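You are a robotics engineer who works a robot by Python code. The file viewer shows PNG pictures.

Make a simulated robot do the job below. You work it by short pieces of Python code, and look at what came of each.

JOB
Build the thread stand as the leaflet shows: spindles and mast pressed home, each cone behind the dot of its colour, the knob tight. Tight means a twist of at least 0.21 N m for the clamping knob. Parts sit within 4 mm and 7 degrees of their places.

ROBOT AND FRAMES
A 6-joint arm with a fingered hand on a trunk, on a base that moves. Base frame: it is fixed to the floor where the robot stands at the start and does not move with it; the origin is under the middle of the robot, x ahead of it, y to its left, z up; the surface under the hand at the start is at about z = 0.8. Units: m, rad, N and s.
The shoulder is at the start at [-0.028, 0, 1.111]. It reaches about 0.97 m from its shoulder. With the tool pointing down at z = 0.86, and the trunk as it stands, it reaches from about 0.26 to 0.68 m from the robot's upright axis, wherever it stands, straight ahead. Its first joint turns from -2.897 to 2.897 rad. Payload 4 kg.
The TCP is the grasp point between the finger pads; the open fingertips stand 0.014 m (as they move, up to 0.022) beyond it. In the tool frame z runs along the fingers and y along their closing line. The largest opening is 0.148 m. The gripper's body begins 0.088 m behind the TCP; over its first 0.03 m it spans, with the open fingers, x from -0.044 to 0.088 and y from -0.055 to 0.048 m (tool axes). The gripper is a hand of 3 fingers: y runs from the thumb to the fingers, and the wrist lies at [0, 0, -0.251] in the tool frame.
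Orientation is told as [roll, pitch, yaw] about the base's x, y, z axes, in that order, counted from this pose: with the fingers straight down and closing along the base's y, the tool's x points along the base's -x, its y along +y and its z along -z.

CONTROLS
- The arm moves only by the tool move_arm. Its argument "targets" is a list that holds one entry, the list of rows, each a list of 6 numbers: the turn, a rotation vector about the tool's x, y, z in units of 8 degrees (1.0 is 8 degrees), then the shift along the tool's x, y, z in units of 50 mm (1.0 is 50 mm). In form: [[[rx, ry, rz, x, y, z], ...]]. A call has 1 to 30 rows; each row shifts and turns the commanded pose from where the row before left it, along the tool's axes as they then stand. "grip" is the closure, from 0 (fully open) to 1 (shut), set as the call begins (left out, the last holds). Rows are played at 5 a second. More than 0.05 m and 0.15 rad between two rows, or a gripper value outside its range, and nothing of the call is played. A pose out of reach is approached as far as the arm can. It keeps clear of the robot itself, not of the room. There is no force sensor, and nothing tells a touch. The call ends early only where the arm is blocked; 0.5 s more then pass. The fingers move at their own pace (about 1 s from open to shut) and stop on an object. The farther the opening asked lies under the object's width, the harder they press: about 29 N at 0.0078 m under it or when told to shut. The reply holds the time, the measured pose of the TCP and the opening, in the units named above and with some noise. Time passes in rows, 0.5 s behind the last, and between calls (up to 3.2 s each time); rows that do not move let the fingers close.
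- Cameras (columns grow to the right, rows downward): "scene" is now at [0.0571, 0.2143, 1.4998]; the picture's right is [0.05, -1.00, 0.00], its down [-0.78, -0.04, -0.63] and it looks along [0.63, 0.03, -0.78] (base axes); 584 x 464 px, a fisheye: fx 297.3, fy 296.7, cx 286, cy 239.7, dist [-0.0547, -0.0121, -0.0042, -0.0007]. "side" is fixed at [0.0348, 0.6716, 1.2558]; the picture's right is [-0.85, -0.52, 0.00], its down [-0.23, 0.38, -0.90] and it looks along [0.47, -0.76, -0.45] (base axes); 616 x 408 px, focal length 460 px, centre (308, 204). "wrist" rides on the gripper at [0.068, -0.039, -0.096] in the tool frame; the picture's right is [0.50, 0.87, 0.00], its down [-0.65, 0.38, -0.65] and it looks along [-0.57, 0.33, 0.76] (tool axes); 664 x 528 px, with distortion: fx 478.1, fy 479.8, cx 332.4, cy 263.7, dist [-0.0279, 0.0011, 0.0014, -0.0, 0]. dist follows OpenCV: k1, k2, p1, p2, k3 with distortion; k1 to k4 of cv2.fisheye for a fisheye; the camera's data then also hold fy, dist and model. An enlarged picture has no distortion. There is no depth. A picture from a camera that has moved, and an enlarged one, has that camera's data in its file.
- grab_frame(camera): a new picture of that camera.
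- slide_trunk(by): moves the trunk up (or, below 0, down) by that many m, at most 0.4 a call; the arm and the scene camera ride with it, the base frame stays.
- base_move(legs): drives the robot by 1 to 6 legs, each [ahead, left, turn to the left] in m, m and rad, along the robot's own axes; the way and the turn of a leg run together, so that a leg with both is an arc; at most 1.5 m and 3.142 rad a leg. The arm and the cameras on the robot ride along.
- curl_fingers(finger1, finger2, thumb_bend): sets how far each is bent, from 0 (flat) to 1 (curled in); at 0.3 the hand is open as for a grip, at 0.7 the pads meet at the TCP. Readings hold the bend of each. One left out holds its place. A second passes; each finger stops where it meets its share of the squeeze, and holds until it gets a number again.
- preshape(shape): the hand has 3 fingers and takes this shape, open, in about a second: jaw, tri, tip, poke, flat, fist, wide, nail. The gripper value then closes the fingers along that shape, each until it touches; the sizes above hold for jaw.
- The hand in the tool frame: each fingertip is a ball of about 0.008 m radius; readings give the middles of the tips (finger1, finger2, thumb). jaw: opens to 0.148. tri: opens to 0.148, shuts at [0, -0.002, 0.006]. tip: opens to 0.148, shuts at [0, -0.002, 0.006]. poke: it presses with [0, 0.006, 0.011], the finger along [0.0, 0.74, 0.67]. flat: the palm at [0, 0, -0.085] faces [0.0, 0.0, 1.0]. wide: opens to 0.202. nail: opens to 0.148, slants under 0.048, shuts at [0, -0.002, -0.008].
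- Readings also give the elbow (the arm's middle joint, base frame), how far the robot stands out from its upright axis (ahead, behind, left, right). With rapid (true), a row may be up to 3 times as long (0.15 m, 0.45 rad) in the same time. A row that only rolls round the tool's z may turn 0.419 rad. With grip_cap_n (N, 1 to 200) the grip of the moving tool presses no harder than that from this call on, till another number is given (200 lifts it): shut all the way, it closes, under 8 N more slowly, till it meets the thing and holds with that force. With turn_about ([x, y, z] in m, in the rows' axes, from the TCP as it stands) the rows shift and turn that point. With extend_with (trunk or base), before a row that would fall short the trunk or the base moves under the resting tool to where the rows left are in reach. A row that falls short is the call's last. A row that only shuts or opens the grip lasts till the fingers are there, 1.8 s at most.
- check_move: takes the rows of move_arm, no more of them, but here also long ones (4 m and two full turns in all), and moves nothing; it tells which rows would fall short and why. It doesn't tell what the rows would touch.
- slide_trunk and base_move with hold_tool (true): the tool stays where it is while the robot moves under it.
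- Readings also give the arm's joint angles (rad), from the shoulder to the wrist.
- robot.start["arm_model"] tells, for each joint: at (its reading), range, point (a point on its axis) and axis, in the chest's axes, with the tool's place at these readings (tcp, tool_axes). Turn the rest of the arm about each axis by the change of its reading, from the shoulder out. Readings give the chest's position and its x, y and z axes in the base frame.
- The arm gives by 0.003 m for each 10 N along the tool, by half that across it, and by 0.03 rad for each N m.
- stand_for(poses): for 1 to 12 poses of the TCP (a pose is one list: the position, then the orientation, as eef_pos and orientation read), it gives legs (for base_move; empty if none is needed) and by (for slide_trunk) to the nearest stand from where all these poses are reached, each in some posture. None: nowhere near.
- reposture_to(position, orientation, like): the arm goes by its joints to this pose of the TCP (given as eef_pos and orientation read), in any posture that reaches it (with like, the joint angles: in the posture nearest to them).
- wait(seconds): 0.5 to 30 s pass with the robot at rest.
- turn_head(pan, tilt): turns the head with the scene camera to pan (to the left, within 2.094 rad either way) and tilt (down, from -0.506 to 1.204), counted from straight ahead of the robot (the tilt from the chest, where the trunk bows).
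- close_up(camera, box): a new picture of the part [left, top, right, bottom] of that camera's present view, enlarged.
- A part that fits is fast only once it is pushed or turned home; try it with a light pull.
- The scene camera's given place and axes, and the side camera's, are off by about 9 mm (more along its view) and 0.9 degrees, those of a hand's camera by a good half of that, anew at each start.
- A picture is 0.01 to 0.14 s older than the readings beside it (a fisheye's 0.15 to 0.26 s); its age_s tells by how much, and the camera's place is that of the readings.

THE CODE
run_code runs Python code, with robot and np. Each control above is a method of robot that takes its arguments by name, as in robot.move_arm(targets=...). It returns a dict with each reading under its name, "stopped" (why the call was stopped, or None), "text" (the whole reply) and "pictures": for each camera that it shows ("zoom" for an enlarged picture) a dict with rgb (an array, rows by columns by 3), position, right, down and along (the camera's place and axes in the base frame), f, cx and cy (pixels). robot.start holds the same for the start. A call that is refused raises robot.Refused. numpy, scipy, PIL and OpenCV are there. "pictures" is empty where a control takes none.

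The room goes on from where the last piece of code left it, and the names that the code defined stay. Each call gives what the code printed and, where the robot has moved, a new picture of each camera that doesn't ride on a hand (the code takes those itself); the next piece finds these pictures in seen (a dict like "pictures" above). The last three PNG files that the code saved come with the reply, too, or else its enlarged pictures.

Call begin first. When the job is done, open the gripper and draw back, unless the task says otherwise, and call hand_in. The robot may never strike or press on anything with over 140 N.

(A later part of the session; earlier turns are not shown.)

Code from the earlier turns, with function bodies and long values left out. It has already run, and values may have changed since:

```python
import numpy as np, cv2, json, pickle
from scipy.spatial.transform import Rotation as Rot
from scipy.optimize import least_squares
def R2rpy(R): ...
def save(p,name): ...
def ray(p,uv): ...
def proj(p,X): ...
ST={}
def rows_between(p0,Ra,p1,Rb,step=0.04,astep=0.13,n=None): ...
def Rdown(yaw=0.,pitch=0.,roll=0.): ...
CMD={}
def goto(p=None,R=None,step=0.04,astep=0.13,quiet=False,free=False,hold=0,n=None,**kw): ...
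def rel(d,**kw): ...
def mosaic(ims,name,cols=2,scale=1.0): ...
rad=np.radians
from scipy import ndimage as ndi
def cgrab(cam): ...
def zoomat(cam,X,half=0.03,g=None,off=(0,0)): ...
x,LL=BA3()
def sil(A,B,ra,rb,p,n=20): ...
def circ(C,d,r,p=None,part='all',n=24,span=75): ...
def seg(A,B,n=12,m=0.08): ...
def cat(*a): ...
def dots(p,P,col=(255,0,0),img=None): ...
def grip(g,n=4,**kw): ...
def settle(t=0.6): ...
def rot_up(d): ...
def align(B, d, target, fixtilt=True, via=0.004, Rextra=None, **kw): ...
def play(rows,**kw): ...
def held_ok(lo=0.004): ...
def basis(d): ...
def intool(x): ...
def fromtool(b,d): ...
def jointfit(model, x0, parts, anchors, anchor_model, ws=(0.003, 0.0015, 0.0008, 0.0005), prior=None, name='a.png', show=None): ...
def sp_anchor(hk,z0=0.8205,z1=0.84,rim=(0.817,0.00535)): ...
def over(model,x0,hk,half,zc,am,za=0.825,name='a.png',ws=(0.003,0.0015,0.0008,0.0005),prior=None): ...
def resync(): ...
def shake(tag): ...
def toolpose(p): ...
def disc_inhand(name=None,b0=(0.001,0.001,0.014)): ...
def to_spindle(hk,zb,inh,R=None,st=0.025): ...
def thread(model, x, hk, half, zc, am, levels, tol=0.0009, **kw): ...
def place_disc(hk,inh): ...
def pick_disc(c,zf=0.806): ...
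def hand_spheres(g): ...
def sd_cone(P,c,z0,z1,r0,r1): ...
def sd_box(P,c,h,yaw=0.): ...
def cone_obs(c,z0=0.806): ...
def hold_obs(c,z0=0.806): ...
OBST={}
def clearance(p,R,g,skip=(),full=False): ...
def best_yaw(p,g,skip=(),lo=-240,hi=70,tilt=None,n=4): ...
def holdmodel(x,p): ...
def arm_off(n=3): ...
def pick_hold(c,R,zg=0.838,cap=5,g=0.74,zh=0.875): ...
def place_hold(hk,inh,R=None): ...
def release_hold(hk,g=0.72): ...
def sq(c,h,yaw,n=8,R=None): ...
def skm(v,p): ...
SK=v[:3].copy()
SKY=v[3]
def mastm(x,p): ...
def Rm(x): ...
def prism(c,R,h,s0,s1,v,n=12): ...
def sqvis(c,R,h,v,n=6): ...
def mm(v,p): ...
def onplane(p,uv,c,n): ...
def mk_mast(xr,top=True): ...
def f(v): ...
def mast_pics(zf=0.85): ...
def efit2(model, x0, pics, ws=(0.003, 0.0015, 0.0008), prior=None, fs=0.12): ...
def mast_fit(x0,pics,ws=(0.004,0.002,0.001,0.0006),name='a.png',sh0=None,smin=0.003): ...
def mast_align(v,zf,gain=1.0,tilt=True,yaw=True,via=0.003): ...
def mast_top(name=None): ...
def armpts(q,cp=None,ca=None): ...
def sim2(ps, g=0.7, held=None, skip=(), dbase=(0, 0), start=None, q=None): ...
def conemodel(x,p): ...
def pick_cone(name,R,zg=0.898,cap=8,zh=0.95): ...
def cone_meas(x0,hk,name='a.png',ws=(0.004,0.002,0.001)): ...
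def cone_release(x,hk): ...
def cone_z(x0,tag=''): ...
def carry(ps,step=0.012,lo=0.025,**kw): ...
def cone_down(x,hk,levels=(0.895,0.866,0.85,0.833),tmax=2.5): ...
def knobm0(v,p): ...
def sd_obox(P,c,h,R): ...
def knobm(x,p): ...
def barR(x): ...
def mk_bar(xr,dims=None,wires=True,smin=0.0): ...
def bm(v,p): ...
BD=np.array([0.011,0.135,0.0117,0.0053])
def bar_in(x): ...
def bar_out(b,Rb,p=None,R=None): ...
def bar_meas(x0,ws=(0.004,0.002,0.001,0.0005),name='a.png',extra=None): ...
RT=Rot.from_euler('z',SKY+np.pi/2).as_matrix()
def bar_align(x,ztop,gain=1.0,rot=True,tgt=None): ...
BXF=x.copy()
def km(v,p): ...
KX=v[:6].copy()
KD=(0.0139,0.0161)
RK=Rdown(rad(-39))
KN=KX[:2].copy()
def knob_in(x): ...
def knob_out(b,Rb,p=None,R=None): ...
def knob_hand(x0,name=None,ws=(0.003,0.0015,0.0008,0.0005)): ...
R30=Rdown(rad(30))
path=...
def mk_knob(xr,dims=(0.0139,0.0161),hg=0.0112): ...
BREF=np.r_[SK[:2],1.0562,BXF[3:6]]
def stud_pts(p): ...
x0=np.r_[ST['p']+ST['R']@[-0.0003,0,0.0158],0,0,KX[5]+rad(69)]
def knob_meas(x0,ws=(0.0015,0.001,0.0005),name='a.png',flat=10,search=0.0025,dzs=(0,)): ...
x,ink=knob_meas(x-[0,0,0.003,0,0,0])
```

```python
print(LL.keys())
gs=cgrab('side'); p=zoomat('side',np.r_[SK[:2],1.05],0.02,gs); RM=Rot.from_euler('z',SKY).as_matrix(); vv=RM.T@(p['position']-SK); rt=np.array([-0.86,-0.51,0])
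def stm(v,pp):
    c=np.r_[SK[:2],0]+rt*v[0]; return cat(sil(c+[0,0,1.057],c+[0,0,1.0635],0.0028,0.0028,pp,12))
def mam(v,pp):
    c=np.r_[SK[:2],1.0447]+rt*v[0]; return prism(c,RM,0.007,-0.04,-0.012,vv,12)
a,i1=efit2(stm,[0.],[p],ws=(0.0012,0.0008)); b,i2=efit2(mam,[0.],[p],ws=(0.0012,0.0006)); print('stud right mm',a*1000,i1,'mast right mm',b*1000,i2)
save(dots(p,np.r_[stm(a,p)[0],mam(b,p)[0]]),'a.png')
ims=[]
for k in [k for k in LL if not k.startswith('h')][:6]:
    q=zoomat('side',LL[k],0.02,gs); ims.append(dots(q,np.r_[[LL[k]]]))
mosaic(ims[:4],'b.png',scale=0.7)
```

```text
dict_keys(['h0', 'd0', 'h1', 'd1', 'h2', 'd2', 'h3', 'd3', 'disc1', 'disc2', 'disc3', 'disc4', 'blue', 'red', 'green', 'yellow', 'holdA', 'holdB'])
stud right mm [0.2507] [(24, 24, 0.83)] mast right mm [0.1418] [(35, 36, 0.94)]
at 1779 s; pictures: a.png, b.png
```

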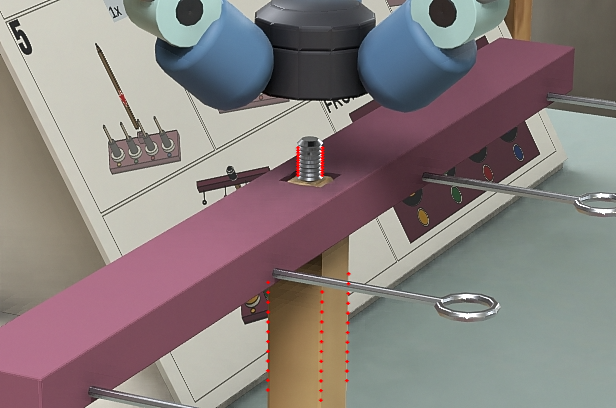

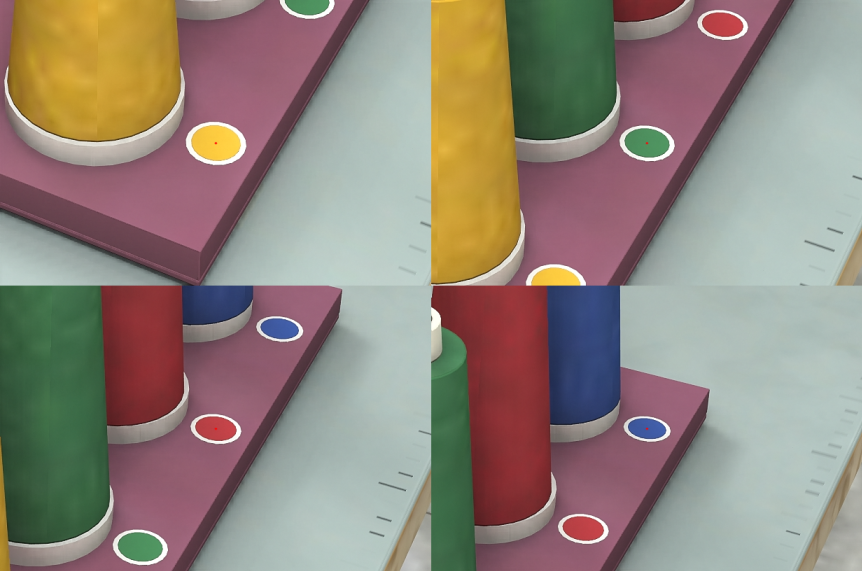

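```python
def spin(deg,c=None,dz=0.0,astep=0.14,**kw):
    # turn the hand about the upright through c (negative: clockwise from above)
    c=np.r_[CMD['p'][:2] if c is None else c[:2],CMD['p'][2]]; n=int(np.ceil(abs(rad(deg))/astep)); rows=[]; p,R=CMD['p'].copy(),CMD['R'].copy(); p0,R0_=p.copy(),R.copy()
    for i in range(1,n+1):
        Z=Rot.from_euler('z',rad(deg)*i/n).as_matrix(); p1=c+Z@(p0-c)+[0,0,dz*i/n]; R1=Z@R0_
        rows+=rows_between(p,R,p1,R1,n=1); p,R=p1,R1
    return play(rows,**kw)
def yawof(R): 
    a=np.degrees(np.arctan2(-R[1,0],-R[0,0])); return a
print(CMD['p'],np.degrees(R2rpy(CMD['R'])),ST['r']['orientation'],ST['r']['joint angles'])
goto(CMD['p']+[0,0.0006,-0.003],Rdown(rad(30)),quiet=True); settle()
res=[]; x,ink=knob_meas(x-[0,0,0.003,0,0,0],name=None); res.append(x); print(ST['p'],ST['r']['orientation'])
for k in range(2):
    spin(-120); settle(); Z=Rot.from_euler('z',rad(-120)).as_matrix()
    x,ink=knob_meas(np.r_[x[:3],(Z@np.r_[x[3:5],0])[:2],x[5]-rad(120)],name='ab'[k]+'.png'); res.append(x); print(ST['p'],ST['r']['orientation'],ST['r']['joint angles'])
print(CMD['p'])
```

```text
[0.3466 0.1416 1.094 ] [ 0.  0. 30.] [-0.003, 0.002, 0.525] [-0.438, -0.113, 0.0, 2.082, -0.075, 1.044, -1.62]
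knob-stud mm [-0.64 -0.21] z 1.075 tilt [ 0.8 -1.8] phi 75.0 sh [ 0.   2.3 -1.4  0.3 -0.9 -0.3] in tool [-1.7  1.2 17.3] [(70, 70, 0.99), (53, 54, 0.89), (107, 168, 0.93), (133, 168, 0.91)]
[0.3451 0.1419 1.0909] [-0.003, 0.002, 0.525]
knob-stud mm [0.83 0.16] z 1.0746 tilt [-3.2 -0.6] phi -45.4 sh [-0.6 -0.9 -1.9  0.3 -0.3 -0.4] in tool [-1.   0.1 17.3] [(69, 70, 0.96), (51, 54, 0.94), (105, 168, 0.92), (130, 168, 0.88)]
[0.3466 0.1418 1.0899] [0.0, 0.002, -1.564] [-0.436, -0.106, 0.0, 2.086, -0.072, 1.033, 0.466]
knob-stud mm [-1.54 -1.07] z 1.0741 tilt [1.3 2.8] phi -164.2 sh [-1.4  1.7 -0.4  0.1 -0.8 -0.2] in tool [-2.6  0.1 15.7] [(70, 70, 0.99), (49, 54, 0.9), (106, 168, 0.83), (128, 168, 0.87)]
[0.3459 0.1411 1.0895] [0.001, -0.001, 2.627] [-0.438, -0.106, 0.0, 2.086, -0.072, 1.035, 2.56]
[0.3466 0.1422 1.091 ]
at 1788 s; pictures: scene, side, a.png, b.png
```

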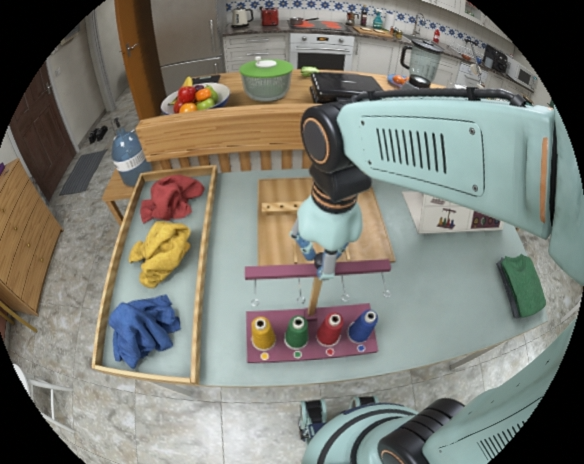

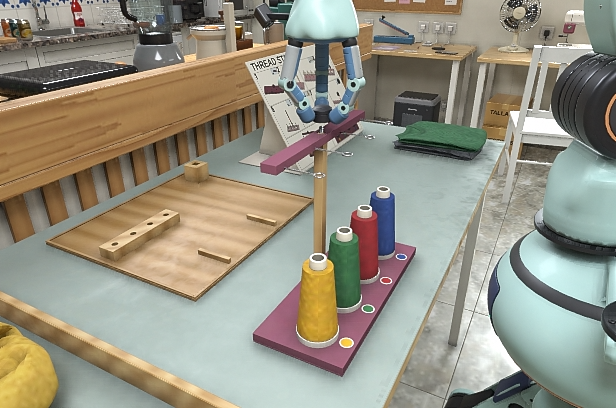

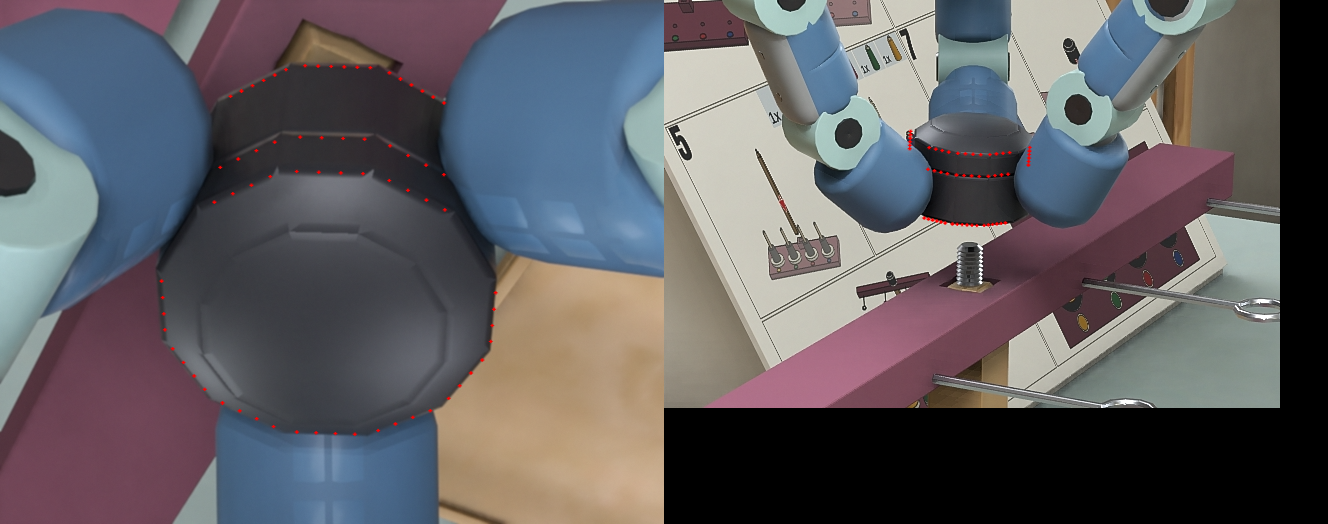

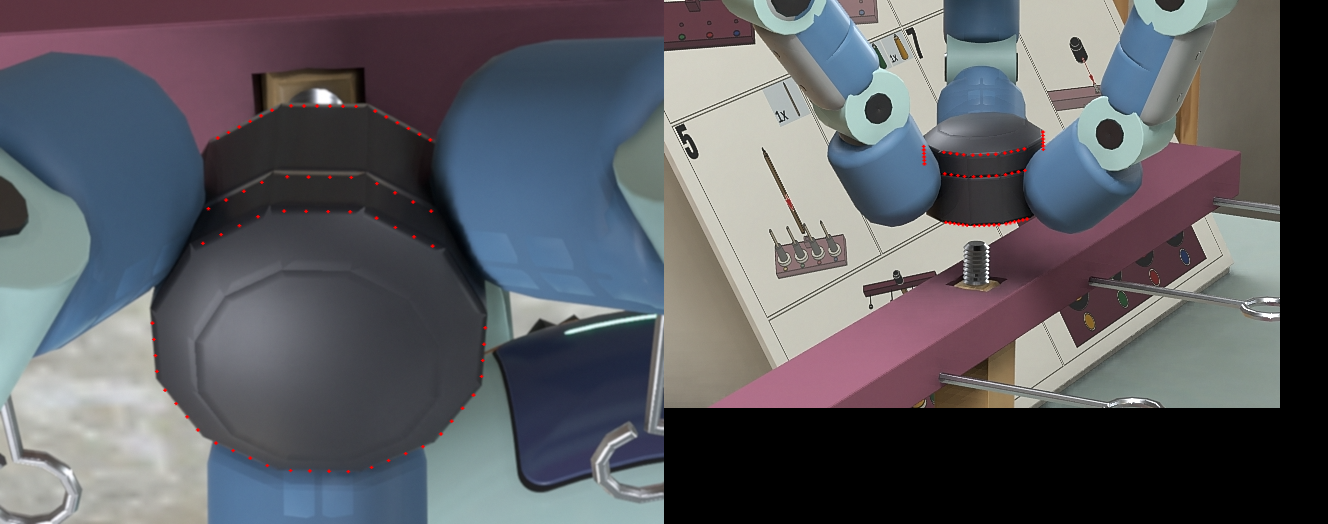

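```python
spin(240); 
kc=np.r_[SK[:2]+np.array([-0.45-0.45,-0.37+0.76])*1e-3,1.0746]; d=np.array([rad(1.6),rad(-2.3),1.]); d/=np.linalg.norm(d)
align(kc,d,np.r_[SK[:2],1.071],via=0)
x,ink=knob_meas(np.r_[SK[:2],1.071,0,0,rad(75)],name=None); print(CMD['p'],np.degrees(R2rpy(CMD['R'])))
e=x[:2]-SK[:2]; rel([-e[0]*0.8,-e[1]*0.8,1.0677-x[2]],step=0.002,quiet=True); settle()
x,ink=knob_meas(np.r_[SK[:2],1.0677,x[3:6]])
```

```text
knob-stud mm [-0.15  0.74] z 1.0714 tilt [ 0.7 -0.6] phi 74.4 sh [-0.   1.  -0.1  0.1 -0.9 -0.2] in tool [-0.9  1.7 14.8] [(70, 70, 0.97), (53, 54, 0.94), (105, 168, 0.9), (130, 168, 0.85)]
[0.347  0.1425 1.0874] [-2.7897 -0.2354 30.0057]
knob-stud mm [-0.05  0.4 ] z 1.0676 tilt [-0.5 -0.3] phi 75.4 sh [ 0.1  0.3  0.2 -0.1 -0.7  0. ] in tool [-0.8  2.3 16.1] [(70, 70, 0.96), (54, 54, 0.85), (99, 168, 0.93), (124, 168, 0.85)]
at 1797 s; pictures: scene, side, a.png
```

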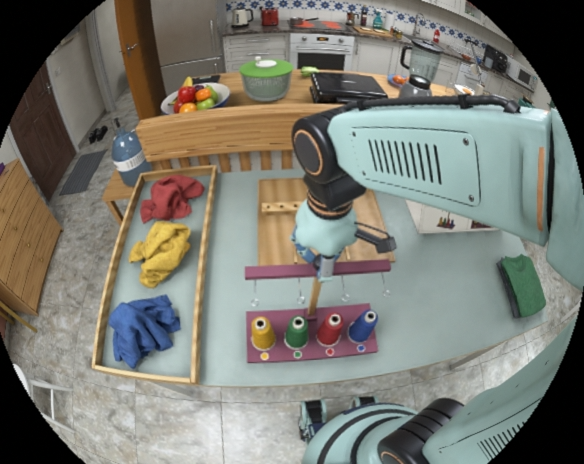

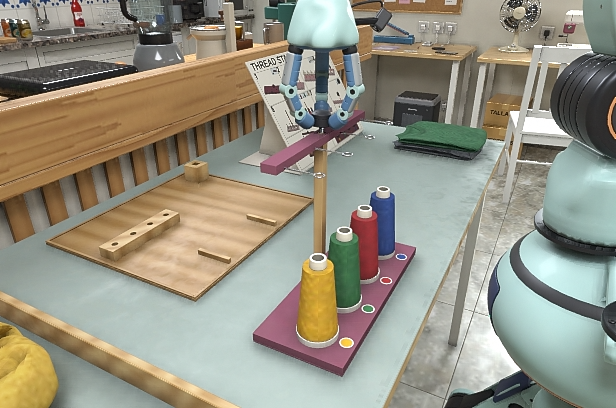

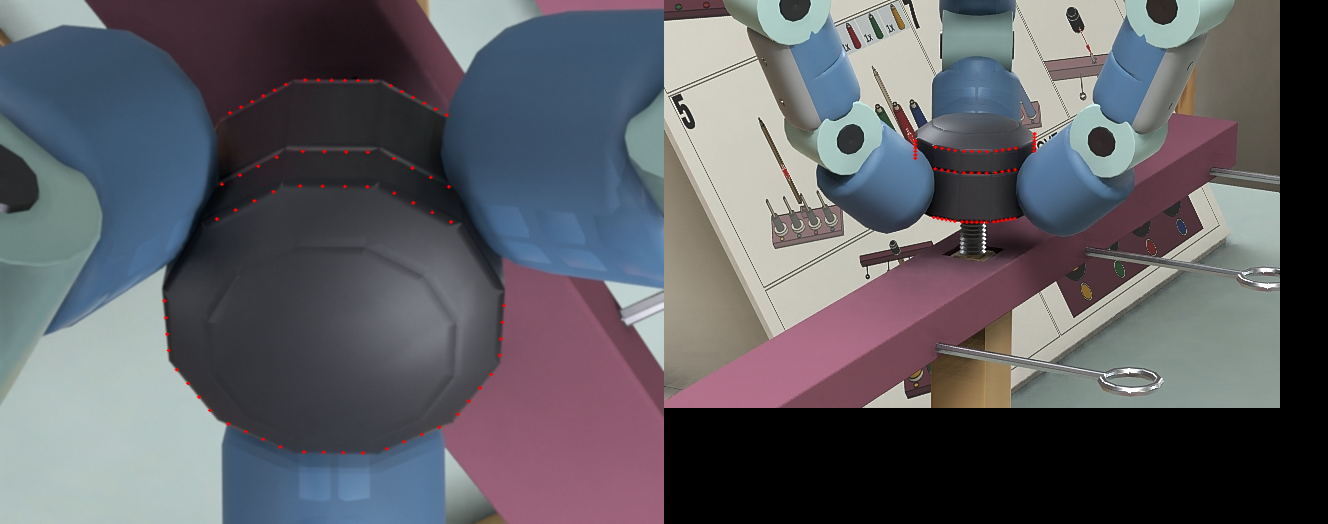

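```python
for k in range(6):
    zp=x[2]; rel([0,0,-0.0015],quiet=True); settle()
    x,ink=knob_meas(np.r_[x[:2],x[2]-0.001,x[3:6]],search=0.0015); print('   cmd z',round(CMD['p'][2],4),ST['p'],ST['r']['fingertips'])
    if CMD['p'][2]-x[2]<0.0140: break
```

```text
knob-stud mm [-0.08  0.44] z 1.0661 tilt [-0.5 -0.3] phi 76.1 sh [-0.4  0.8  0.6 -0.  -0.7 -0.1] in tool [-0.8  2.8 14. ] [(70, 70, 0.91), (54, 54, 0.93), (99, 168, 0.95), (128, 168, 0.88)]
   cmd z 1.0821 [0.3464 0.1406 1.0808] [[0.0167, 0.0101, 0.0059], [-0.0174, 0.0096, 0.0064], [-0.0002, -0.0193, 0.0045]]
knob-stud mm [-0.03  0.04] z 1.0651 tilt [ 1. -0.] phi 75.5 sh [-0.7  1.1 -0.2  0.1 -0.7 -0.2] in tool [-0.1  2.3 14.9] [(70, 70, 0.96), (54, 54, 0.91), (98, 168, 0.96), (131, 168, 0.89)]
   cmd z 1.0806 [0.3465 0.1413 1.0799] [[0.0154, 0.0093, 0.0048], [-0.0174, 0.0096, 0.0064], [-0.0002, -0.0193, 0.0045]]
knob-stud mm [ 0.54 -1.11] z 1.0644 tilt [1.7 0.1] phi 75.8 sh [-0.6  1.5 -1.6  0.7  0.  -0.5] in tool [ 0.3  2.2 16.6] [(70, 70, 0.97), (54, 54, 0.85), (103, 168, 0.94), (128, 168, 0.89)]
   cmd z 1.0791 [0.3474 0.1409 1.0794] [[0.0154, 0.0093, 0.0048], [-0.0174, 0.0096, 0.0064], [-0.0002, -0.0193, 0.0045]]
knob-stud mm [ 0.37 -1.09] z 1.0625 tilt [ 2.  -0.1] phi 75.2 sh [-1.   1.7 -0.2  0.5 -0.1 -0.3] in tool [ 0.7  2.2 13.6] [(70, 70, 0.94), (54, 54, 0.85), (104, 168, 0.96), (129, 168, 0.89)]
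   cmd z 1.0776 [0.3473 0.1412 1.0759] [[0.0163, 0.0098, 0.005], [-0.0187, 0.0083, 0.0061], [-0.0002, -0.0193, 0.0045]]
knob-stud mm [ 0.05 -2.55] z 1.0613 tilt [0.1 1.3] phi 75.6 sh [ 0.8  2.2 -1.2  1.5  0.3 -1.2] in tool [-0.2  1.2 15.6] [(70, 70, 0.96), (54, 54, 0.87), (112, 168, 0.96), (120, 168, 0.87)]
   cmd z 1.0761 [0.3474 0.1408 1.0758] [[0.0171, 0.011, 0.0062], [-0.0169, 0.0095, 0.0057], [-0.0002, -0.0193, 0.0045]]
knob-stud mm [ 0.05 -2.82] z 1.0616 tilt [-0.8  1.7] phi 75.1 sh [ 0.1  3.2 -1.1  1.6  0.5 -1.3] in tool [ 0.   2.  14.8] [(70, 70, 0.9), (54, 54, 0.91), (112, 168, 0.95), (125, 168, 0.86)]
   cmd z 1.0746 [0.3473 0.1409 1.0753] [[0.0171, 0.011, 0.0062], [-0.0169, 0.0095, 0.0057], [-0.0002, -0.0193, 0.0045]]
at 1804 s; pictures: scene, side, a.png
```

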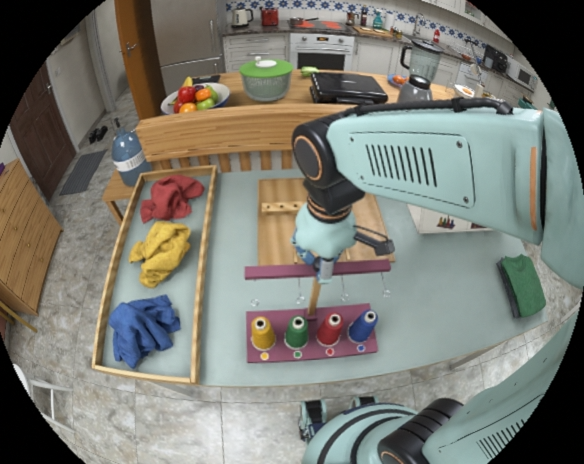

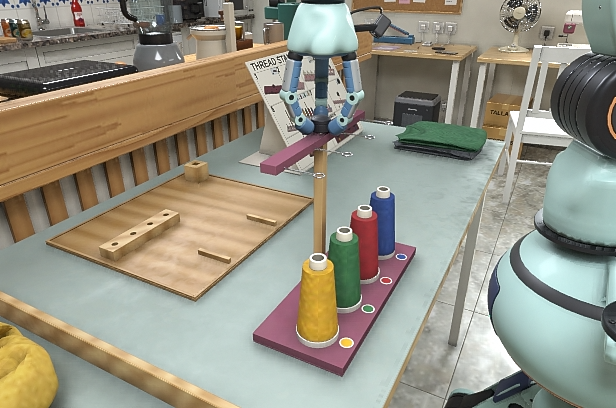

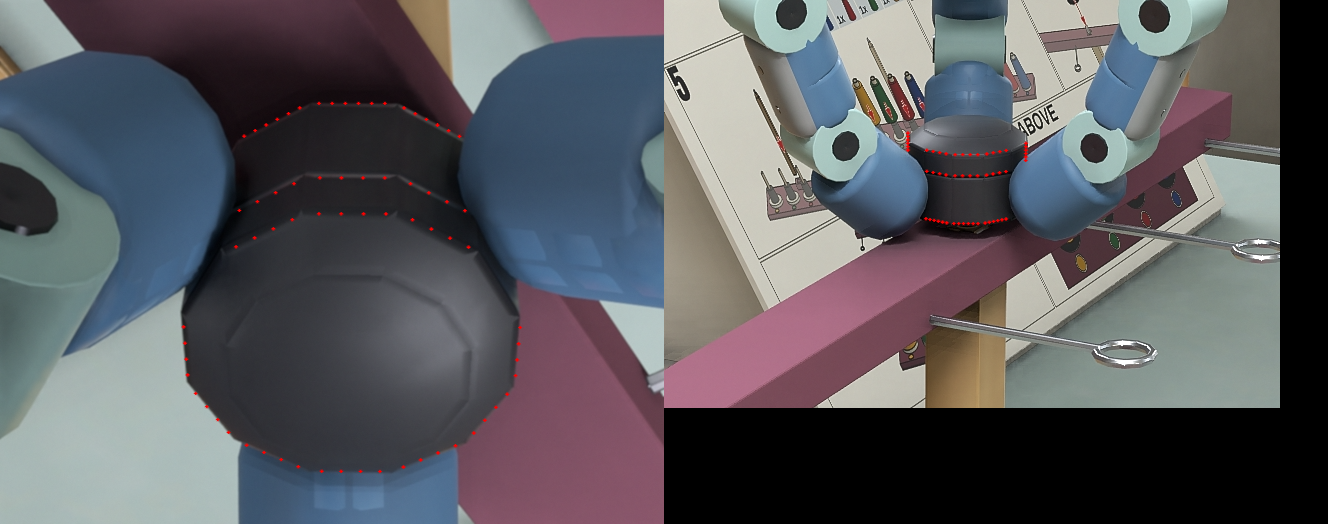

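```python
def mast_lat():
    p=zoomat('side',np.r_[SK[:2],1.05],0.02); b,i2=efit2(mam,[0.],[p],ws=(0.003,0.0012,0.0006)); print('mast right mm',np.round(b*1000,2),i2); return p
p=mast_lat()
xb,_=bar_meas(BREF,ws=(0.003,0.0015,0.0008,0.0005),name='b.png')
save(p,'a.png'); print(CMD['p'],ST['p'],ST['r']['orientation'])
```

```text
mast right mm [0.03] [(36, 36, 1.0)]
bar [0.3481 0.1434 1.055 ] ypr [93.28  0.15 -0.3 ] sh [-1.5  0.7  0.5] in tool mm [-0.9  4.  19.7] [ -1.5   2.6 117.1] [(107, 168, 0.96), (29, 168, 0.79), (127, 168, 0.87), (104, 168, 0.85)] [[0.0171, 0.011, 0.0062], [-0.0169, 0.0095, 0.0057], [-0.0002, -0.0193, 0.0045]]
[0.3471 0.1419 1.0746] [0.3473 0.1409 1.0753] [-0.048, -0.005, 0.53]
at 1804 s; pictures: b.png, a.png
```

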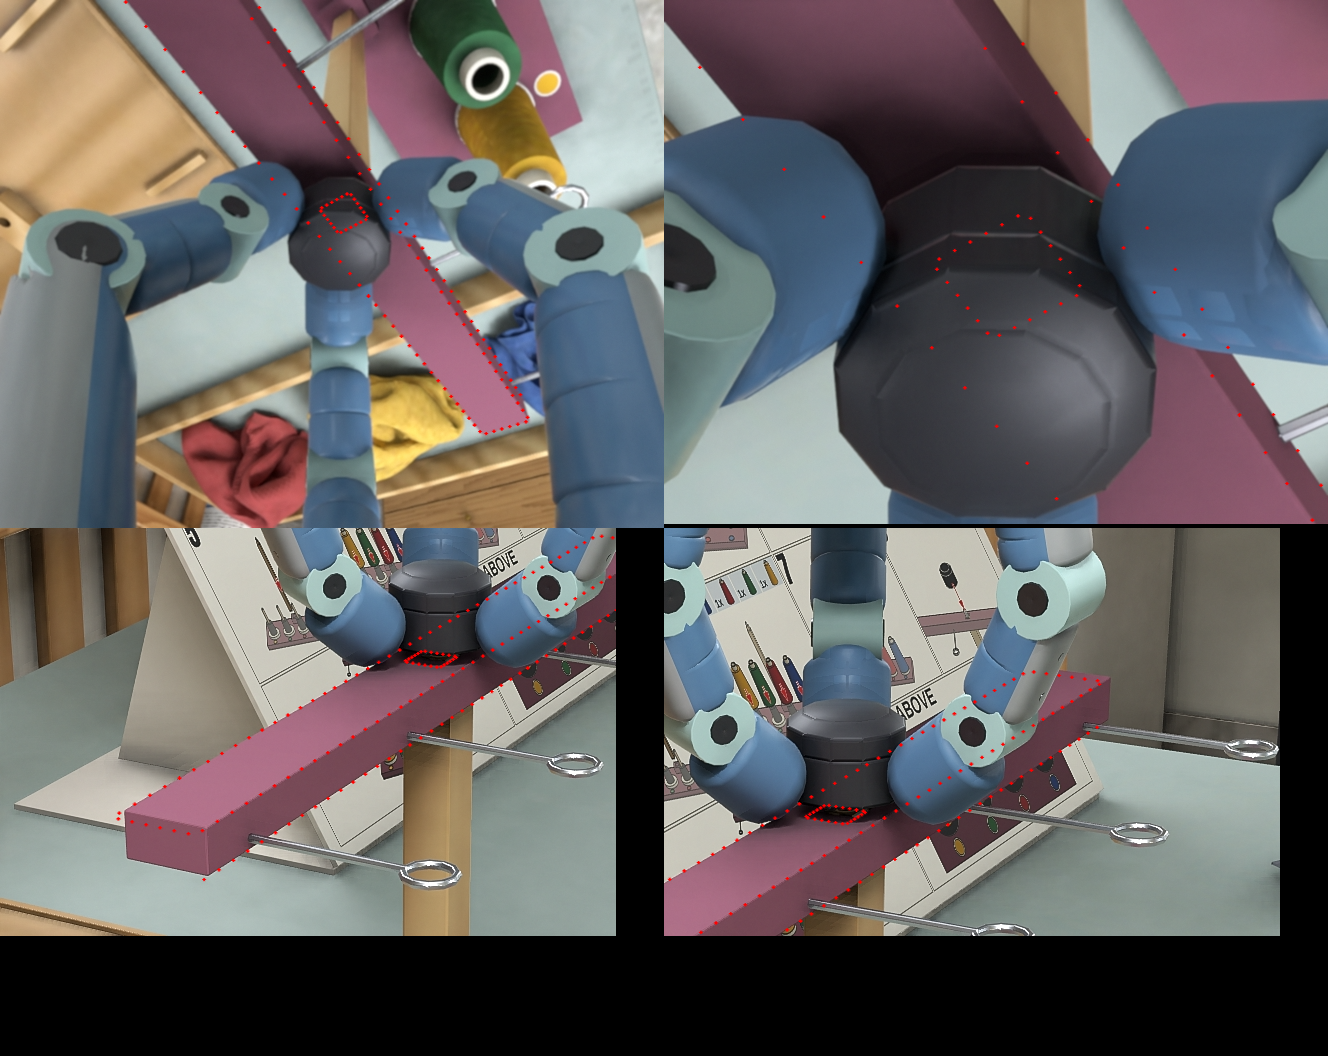

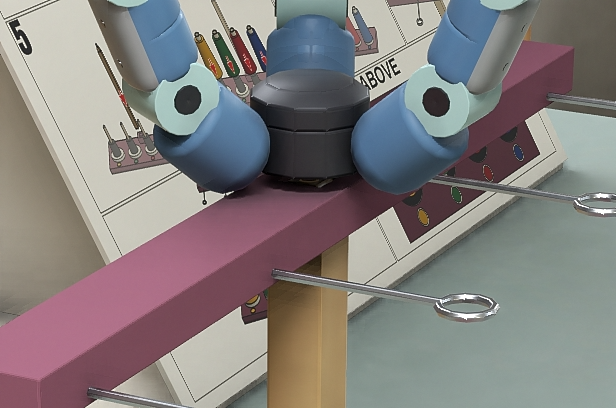

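```python
def knob_z(z0,phi0,name=None,wrist=True):
    # knob on the stud: height from the side camera, turn from the wrist camera
    x0=np.r_[SK[:2],z0,0,0,phi0]; gs=cgrab('side'); ps=zoomat('side',np.r_[SK[:2],1.06],0.02,gs); mk=mk_knob(x0)
    def ms(v,p):
        up=[0,0,1]; c=np.r_[SK[:2]+rt[:2]*v[1],v[0]]
        return cat(circ(c,up,0.0136,p,'near',10,28),circ(c+[0,0,0.0112],up,0.0136,p,'near',10,35),circ(c+[0,0,0.0161],up,0.0136,p,'near',10,35),circ(c+[0,0,0.0161],up,0.0136,p,'far',6,85)) 
    g=np.linalg.norm(np.dstack([ndi.gaussian_gradient_magnitude(ps['rgb'][...,k].astype(np.float32),1.0) for k in range(3)]),axis=2); g=np.minimum(g,np.percentile(g,95))
    zs=np.arange(-0.002,0.0021,0.0001)+z0; sc=[ndi.map_coordinates(g,proj(ps,ms([z,0],ps)[0]).T[::-1],order=1).mean() for z in zs]
    v,info=efit2(ms,[zs[int(np.argmax(sc))],0],[ps],ws=(0.0006,0.0004),prior=lambda v:[v[1]*1000]); out=[dots(ps,ms(v,ps)[0])]; phi=phi0; i2=None
    if wrist:
        pw=zoomat('wrist',np.r_[SK[:2],v[0]+0.008],0.024); x0[2]=v[0]; G=np.linalg.norm(np.dstack([ndi.gaussian_gradient_magnitude(pw['rgb'][...,k].astype(np.float32),2.0) for k in range(3)]),axis=2); G=np.minimum(G,np.percentile(G,97))
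        best=(-1,); gr=np.arange(-0.004,0.0041,0.0003); D=np.array([[a,b,0] for a in gr for b in gr])
        for dp in np.arange(-15,15,3.0):
            xx=x0.copy(); xx[5]+=rad(dp); P=mk(xx,pw)[0]; u=proj(pw,P); J=np.stack([(proj(pw,P+np.eye(3)[k]*1e-3)-u)/1e-3 for k in range(3)],-1); U=u[None]+np.einsum('nik,dk->dni',J,D)
            s_=ndi.map_coordinates(G,[U[...,1],U[...,0]],order=1).mean(1)
            if s_.max()>best[0]: best=(s_.max(),np.r_[xx[:3]+D[s_.argmax()],xx[3:]])
        mk=mk_knob(best[1]); w,i2=efit2(mk,best[1],[pw],ws=(0.0007,0.0004),prior=lambda w:[(w[2]-v[0])*200,w[3]*10,w[4]*10]); phi=w[5]; out.append(dots(pw,mk(w,pw)[0]))
    print('knob z',round(v[0],5),'gap mm',round((v[0]-1.0558)*1000,2),'phi',round(np.degrees(phi),1),info,i2,'| cmd z',round(CMD['p'][2],4),'meas',ST['p'],ST['r']['fingertips'])
    if name: mosaic(out,name)
    return v[0],phi
kz,kp=knob_z(1.0614,rad(75))
grip(1.0,3,grip_cap_n=6)
for k in range(2):
    spin(-120,c=SK,dz=-0.0003); settle(); kz,kp=knob_z(kz-0.0003,kp-rad(120),'ab'[k]+'.png')
```

```text
knob z 1.06067 gap mm 4.87 phi 75.2 [(35, 36, 0.91)] [(70, 70, 0.94)] | cmd z 1.0746 meas [0.3473 0.1409 1.0753] [[0.0171, 0.011, 0.0062], [-0.0169, 0.0095, 0.0057], [-0.0002, -0.0193, 0.0045]]
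grip 1.0 open 0.0232 bend [0.64, 0.64, 0.63] tips [[0.0159, 0.0099, 0.0062], [-0.0169, 0.0095, 0.0057], [-0.0002, -0.0193, 0.0045]]
knob z 1.06054 gap mm 4.74 phi -43.8 [(35, 36, 0.86)] [(70, 70, 0.97)] | cmd z 1.0743 meas [0.3454 0.1411 1.074 ] [[0.0159, 0.0099, 0.0062], [-0.0169, 0.0095, 0.0057], [-0.0002, -0.0193, 0.0045]]
knob z 1.06008 gap mm 4.28 phi -162.7 [(35, 36, 0.91)] [(70, 70, 0.93)] | cmd z 1.074 meas [0.3461 0.141  1.0744] [[0.0163, 0.0083, 0.0054], [-0.017, 0.0094, 0.0051], [0.0002, -0.02, 0.0061]]
at 1812 s; pictures: scene, side, a.png, b.png
```

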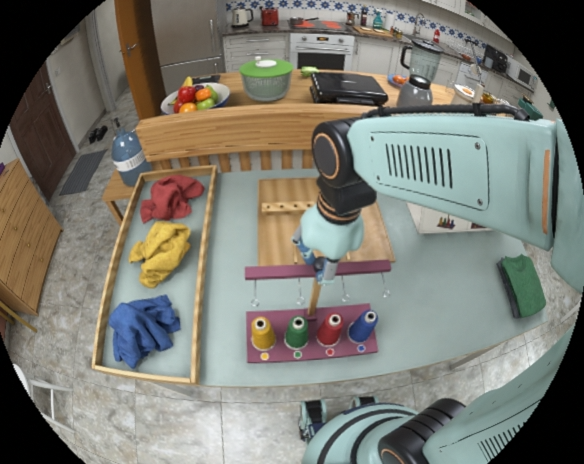

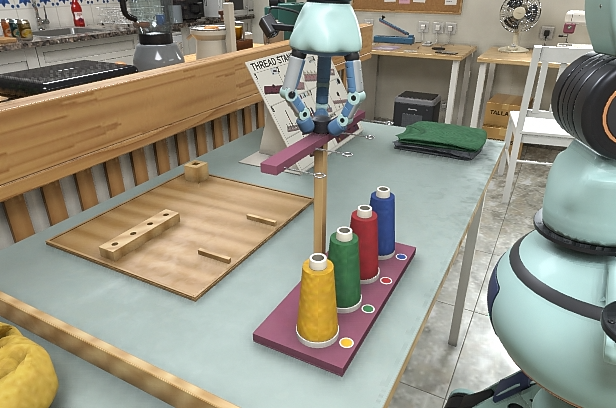

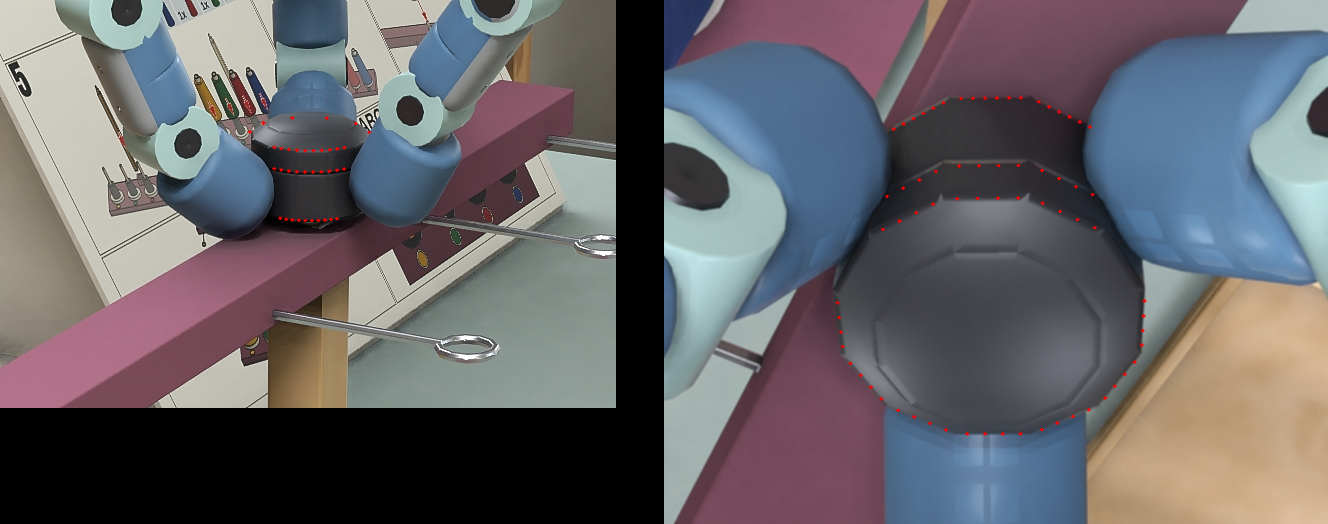

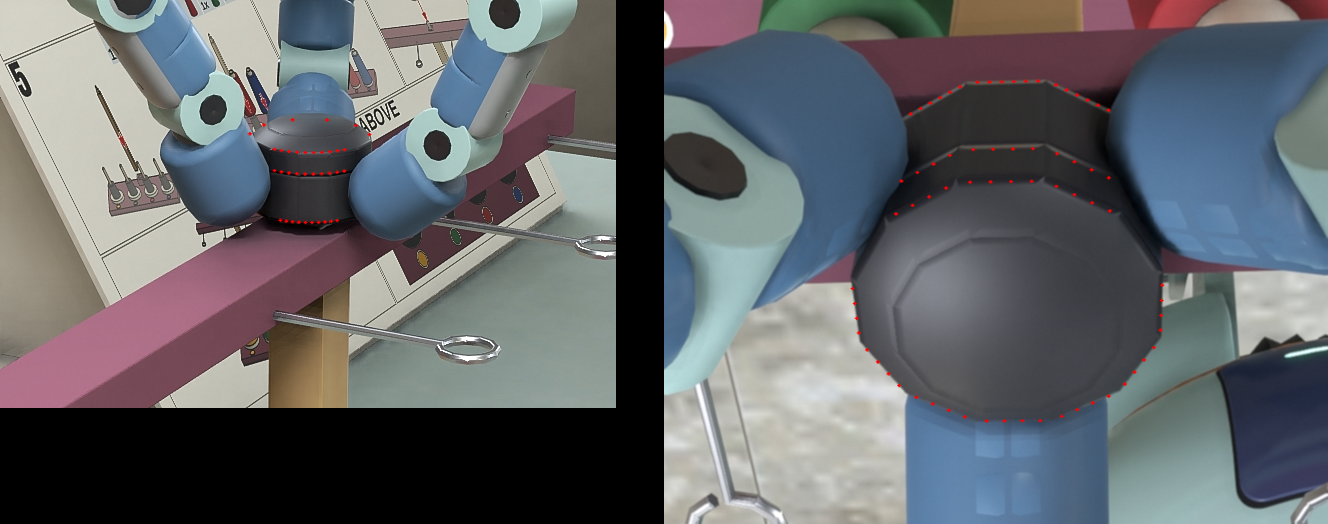

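```python
AX=np.array([0.347,0.1424]); YAW={'a':-210.0}
def roll(deg,st=15.0,**kw):
    n=int(np.ceil(abs(deg)/st)); r=play([[0,0,-deg/n/8.0,0,0,0]]*n,**kw); YAW['a']+=deg; return r   # tool z points down
def regrip(kz,kp,cap,ystart=92.,h=0.0172):
    grip(0.76,4,grip_cap_n=10)
    goto(np.r_[AX,kz+h+0.002],Rdown(rad(YAW['a'])),quiet=True)
    f=(np.degrees(kp)+15)%30; y=f+30*np.floor((ystart+12-f)/30)
    roll(y-YAW['a'],22.); goto(np.r_[AX,kz+h],Rdown(rad(YAW['a'])),quiet=True); settle(0.5)
    grip(1.0,8,grip_cap_n=cap); print('  yaw',round(YAW['a'],1),'q7',ST['r']['joint angles'][-1])
regrip(kz,kp,6)
roll(-300); settle(); kz,kp=knob_z(kz-0.0008,kp-rad(300),'a.png'); print(YAW,ST['r']['orientation'],ST['r']['joint angles'])
```

```text
grip 0.76 open 0.0354 bend [0.61, 0.61, 0.61] tips [[0.0222, 0.0135, 0.0059], [-0.0227, 0.0123, 0.0058], [0.0001, -0.025, 0.006]]
grip 1.0 open 0.0249 bend [0.63, 0.64, 0.63] tips [[0.0173, 0.0105, 0.0056], [-0.0167, 0.0093, 0.0062], [-0.0009, -0.0195, 0.0057]]
  yaw 92.3 q7 -2.705
knob z 1.05919 gap mm 3.39 phi -458.8 [(35, 36, 0.91)] [(70, 70, 0.99)] | cmd z 1.0773 meas [0.347  0.1416 1.0763] [[0.0169, 0.0103, 0.0055], [-0.017, 0.0091, 0.005], [-0.0009, -0.0195, 0.0057]]
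{'a': np.float64(-207.68060361027733)} [-0.001, 0.003, 2.661] [-0.436, -0.093, 0.0, 2.11, -0.075, 0.991, 2.529]
at 1826 s; pictures: scene, side, a.png
```

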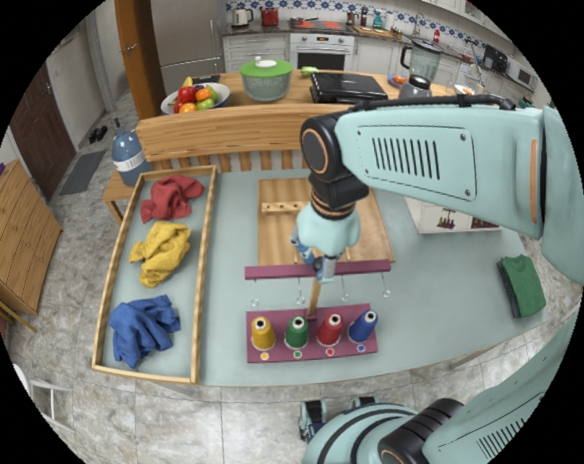

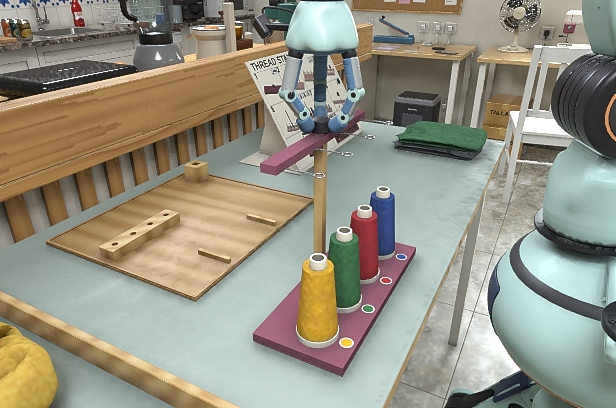

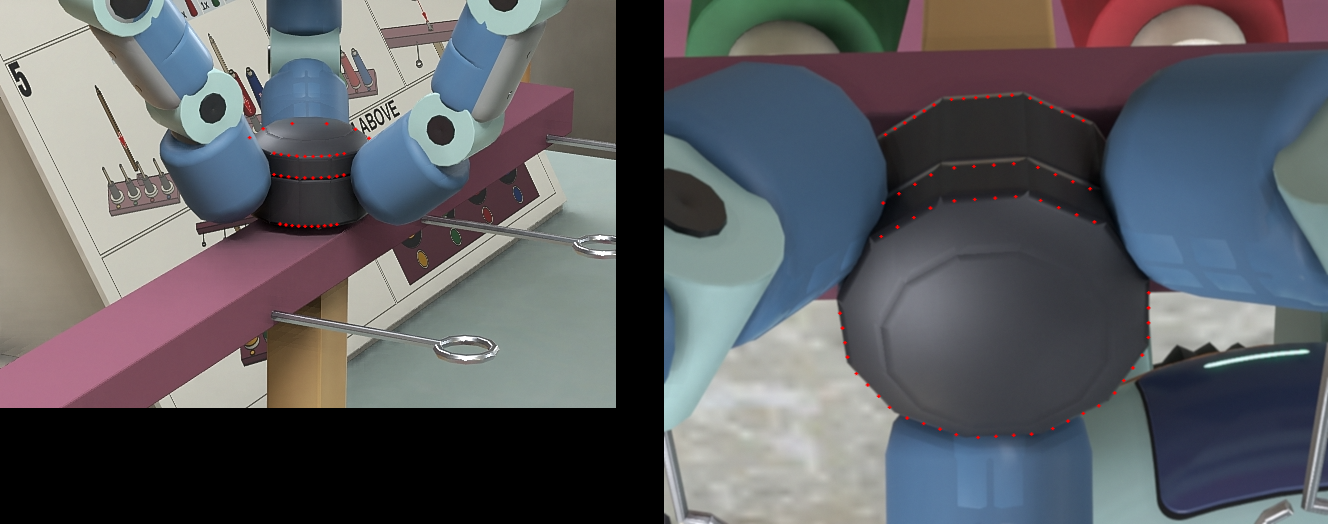

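```python
def yawerr(n=1):
    es=[]
    for i in range(n):
        if i: settle(0.5)
        es.append(Rot.from_matrix(ST['R']@Rdown(rad(YAW['a'])).T).as_rotvec()[2])
    return float(np.mean(es))
for k in range(3):
    z0=kz; regrip(kz,kp,6); errs=[]
    for j in range(5):
        roll(-60); settle(0.5); errs.append(round(yawerr()*1000,1))
    kz,kp=knob_z(kz-0.0008,kp-rad(298),'a.png'); print('   lag mrad',errs)
    if z0-kz<0.0006: break
```

```text
grip 0.76 open 0.035 bend [0.61, 0.61, 0.61] tips [[0.0216, 0.0132, 0.0062], [-0.0219, 0.0123, 0.0055], [0.0001, -0.025, 0.006]]
grip 1.0 open 0.0235 bend [0.63, 0.64, 0.64] tips [[0.0169, 0.0096, 0.006], [-0.0165, 0.0101, 0.0052], [-0.0008, -0.021, 0.0061]]
  yaw 96.2 q7 -2.773
knob z 1.05842 gap mm 2.62 phi -755.6 [(35, 36, 0.89)] [(70, 70, 0.99)] | cmd z 1.0764 meas [0.3463 0.1422 1.0758] [[0.0163, 0.0101, 0.0062], [-0.0178, 0.0105, 0.0058], [-0.0003, -0.0195, 0.0058]]
   lag mrad [3.6, 0.8, 8.0, 7.2, 6.2]
grip 0.76 open 0.0349 bend [0.6, 0.6, 0.61] tips [[0.0229, 0.0126, 0.0061], [-0.022, 0.0131, 0.0058], [-0.0004, -0.0259, 0.0059]]
grip 1.0 open 0.024 bend [0.64, 0.64, 0.64] tips [[0.0167, 0.0101, 0.0063], [-0.0162, 0.0108, 0.0068], [-0.0006, -0.0205, 0.0049]]
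  yaw 99.4 q7 -2.829
knob z 1.05716 gap mm 1.36 phi -1049.5 [(34, 36, 0.97)] [(70, 70, 0.99)] | cmd z 1.0756 meas [0.3458 0.142  1.0753] [[0.0187, 0.0094, 0.0054], [-0.0168, 0.0105, 0.0051], [-0.0003, -0.0184, 0.0063]]
   lag mrad [8.1, 0.3, 6.4, 6.6, 7.7]
grip 0.76 open 0.035 bend [0.61, 0.61, 0.6] tips [[0.0217, 0.0122, 0.006], [-0.0217, 0.0126, 0.0058], [0.0009, -0.0272, 0.0061]]
grip 1.0 open 0.0244 bend [0.64, 0.64, 0.63] tips [[0.0167, 0.009, 0.0063], [-0.0173, 0.0099, 0.0056], [0.0002, -0.0208, 0.0068]]
  yaw 75.5 q7 -2.414
knob z 1.05641 gap mm 0.61 phi -1336.9 [(34, 36, 0.97)] [(69, 70, 1.0)] | cmd z 1.0744 meas [0.346  0.142  1.0741] [[0.017, 0.0097, 0.0058], [-0.0177, 0.01, 0.006], [-0.0001, -0.0198, 0.005]]
   lag mrad [5.9, 4.1, 1.3, 4.5, 9.5]
at 1880 s; pictures: scene, side, a.png
```

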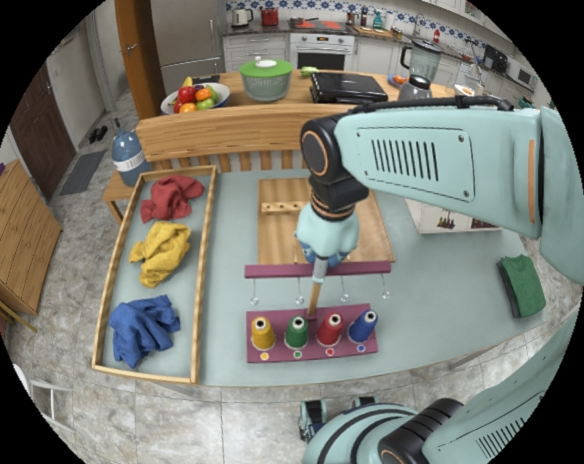

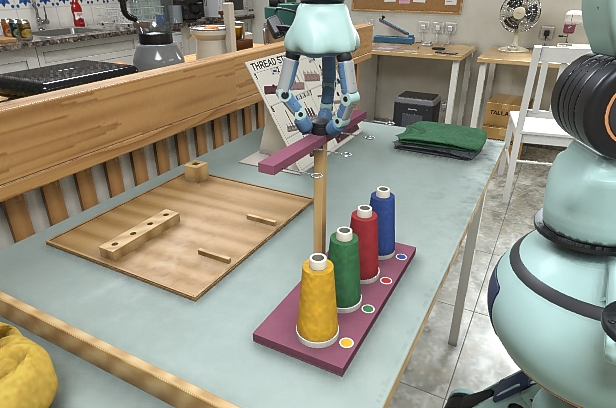

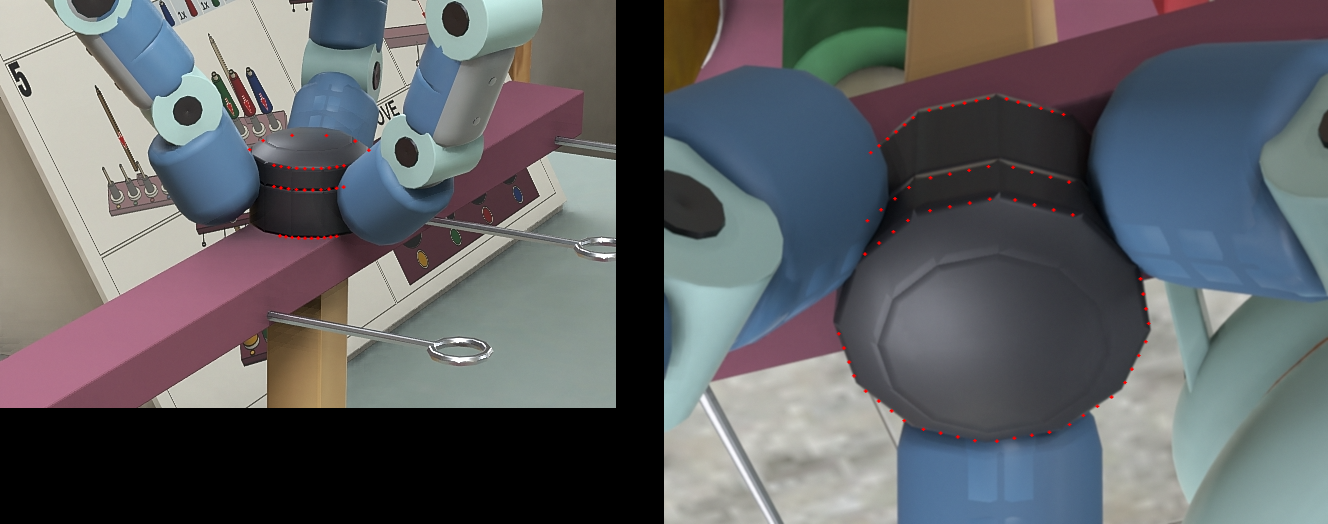

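```python
def readings(n=6):
    ys=[]; qs=[]; tp=[]
    for i in range(n):
        settle(0.5); ys.append(Rot.from_matrix(ST['R']@Rdown(rad(YAW['a'])).T).as_rotvec()[2]); qs.append(ST['r']['joint angles'][-1]); tp.append(ST['r']['fingertips'])
    tp=np.mean(tp,0); az=np.degrees(np.arctan2(tp[:,1],tp[:,0]))-[30,150,-90]
    return dict(lag=round(np.mean(ys)*1000,1),sd=round(np.std(ys)*1000,1),q7=round(np.mean(qs),4),defl=np.round(az,1).tolist(),rho=np.round(np.hypot(tp[:,0],tp[:,1])*1000,1).tolist())
def cam_turn(pa,pb,name=None):
    # turn of the wrist camera between two pictures, from the still background
    A=cv2.cvtColor(pa['rgb'],cv2.COLOR_RGB2GRAY); B=cv2.cvtColor(pb['rgb'],cv2.COLOR_RGB2GRAY); mask=np.zeros(A.shape,np.uint8); mask[8:-8,8:-8]=255
    for poly in ([(0,170),(150,150),(320,130),(520,130),(664,170),(664,528),(500,528),(490,320),(400,300),(400,528),(280,528),(280,300),(175,330),(170,528),(0,528)],): cv2.fillPoly(mask,[np.array(poly,np.int32)],0)
    cb=np.array([SK[0],SK[1],1.05])
    for lo,hi in [((-0.14,-0.016,-0.008),(0.14,0.07,0.008))]:
        for s0 in np.arange(-0.14,0.14,0.01):
            K=np.array([cb+RT@[s0+a,b,c_] for a in (0,0.01) for b in (-0.015,0.015) for c_ in (-0.008,0.008)])
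            if ((K-pa['position'])@pa['along']).min()>0.03:
                u=proj(pa,K)
                if np.abs(u).max()<1500: cv2.fillConvexPoly(mask,cv2.convexHull(u.astype(np.int32)),0)
    pts=cv2.goodFeaturesToTrack(cv2.GaussianBlur(A,(0,0),1.2),300,0.01,7,mask=mask)
    An=cv2.GaussianBlur(A,(0,0),1.0); Bn=np.clip(cv2.GaussianBlur(B,(0,0),1.0)*(A[mask>0].mean()/B[mask>0].mean()),0,255).astype(np.uint8)
    p2,st,er=cv2.calcOpticalFlowPyrLK(An,Bn,pts,None,winSize=(17,17),maxLevel=2); ok=st[:,0]==1; u1=pts[ok,0]; u2=p2[ok,0]; X=[]
    for u in u1:
        o,d=ray(pa,u); x_=o+d*(0.82-o[2])/d[2] if d[2]<-0.05 else o+d*3
        if not(0.17<x_[0]<0.9) and d[2]<-0.05: x_=o+d*min((0.0-o[2])/d[2],3.0)
        X.append(x_)
    X=np.array(X); c=np.r_[AX,1.07]
    def f(v): return (proj(pa,(X-c-v[3:])@Rot.from_rotvec(v[:3]).as_matrix()+c)-u2).ravel()
    s=least_squares(lambda v:np.r_[f(v),v[3:]/0.0005*0.2],np.zeros(6),loss='cauchy',f_scale=0.3,x_scale=1e-3); e=np.abs(f(s.x)).reshape(-1,2).max(1)
    if name:
        im=pa['rgb'].copy()
        for u,w,k in zip(u1,u2,e): cv2.line(im,tuple(np.int32(u)),tuple(np.int32(u+(w-u)*6)),(0,255,0) if k<0.5 else (255,0,0),1); cv2.circle(im,tuple(np.int32(u)),2,(255,255,0),-1)
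        save(im,name)
    return np.round(s.x[:3]*1000,2),np.round(s.x[3:]*1000,2),(int((e<0.5).sum()),len(e))
def torque_release(name='a.png'):
    a=readings(); pa=cgrab('wrist'); sa=zoomat('side',np.r_[SK[:2],1.06],0.02)
    grip(0.76,4,grip_cap_n=10); b=readings(); pb=cgrab('wrist')
    print('held',a); print('free',b); r=cam_turn(pa,pb,name); print('camera turn mrad, shift mm, points',r,'-> N m',round(-r[0][2]/30,3),'| by readings',round((a['lag']-b['lag'])/30,3),round((b['q7']-a['q7'])/0.03,3))
torque_release()
```

```text
grip 0.76 open 0.0365 bend [0.61, 0.61, 0.6] tips [[0.0217, 0.0116, 0.0065], [-0.0225, 0.0133, 0.0046], [-0.0004, -0.0256, 0.0062]]
held {'lag': np.float64(6.5), 'sd': np.float64(0.0), 'q7': np.float64(2.817), 'defl': [-0.3, 0.5, -0.3], 'rho': [19.6, 20.3, 19.8]}
free {'lag': np.float64(2.5), 'sd': np.float64(0.0), 'q7': np.float64(2.822), 'defl': [-1.9, -0.6, -0.9], 'rho': [24.6, 26.1, 25.6]}
camera turn mrad, shift mm, points (array([-0.6 ,  0.36, -4.57]), array([-0.14,  0.87,  0.29]), (211, 235)) -> N m 0.152 | by readings 0.133 0.167
at 1888 s; pictures: scene, side, a.png
```

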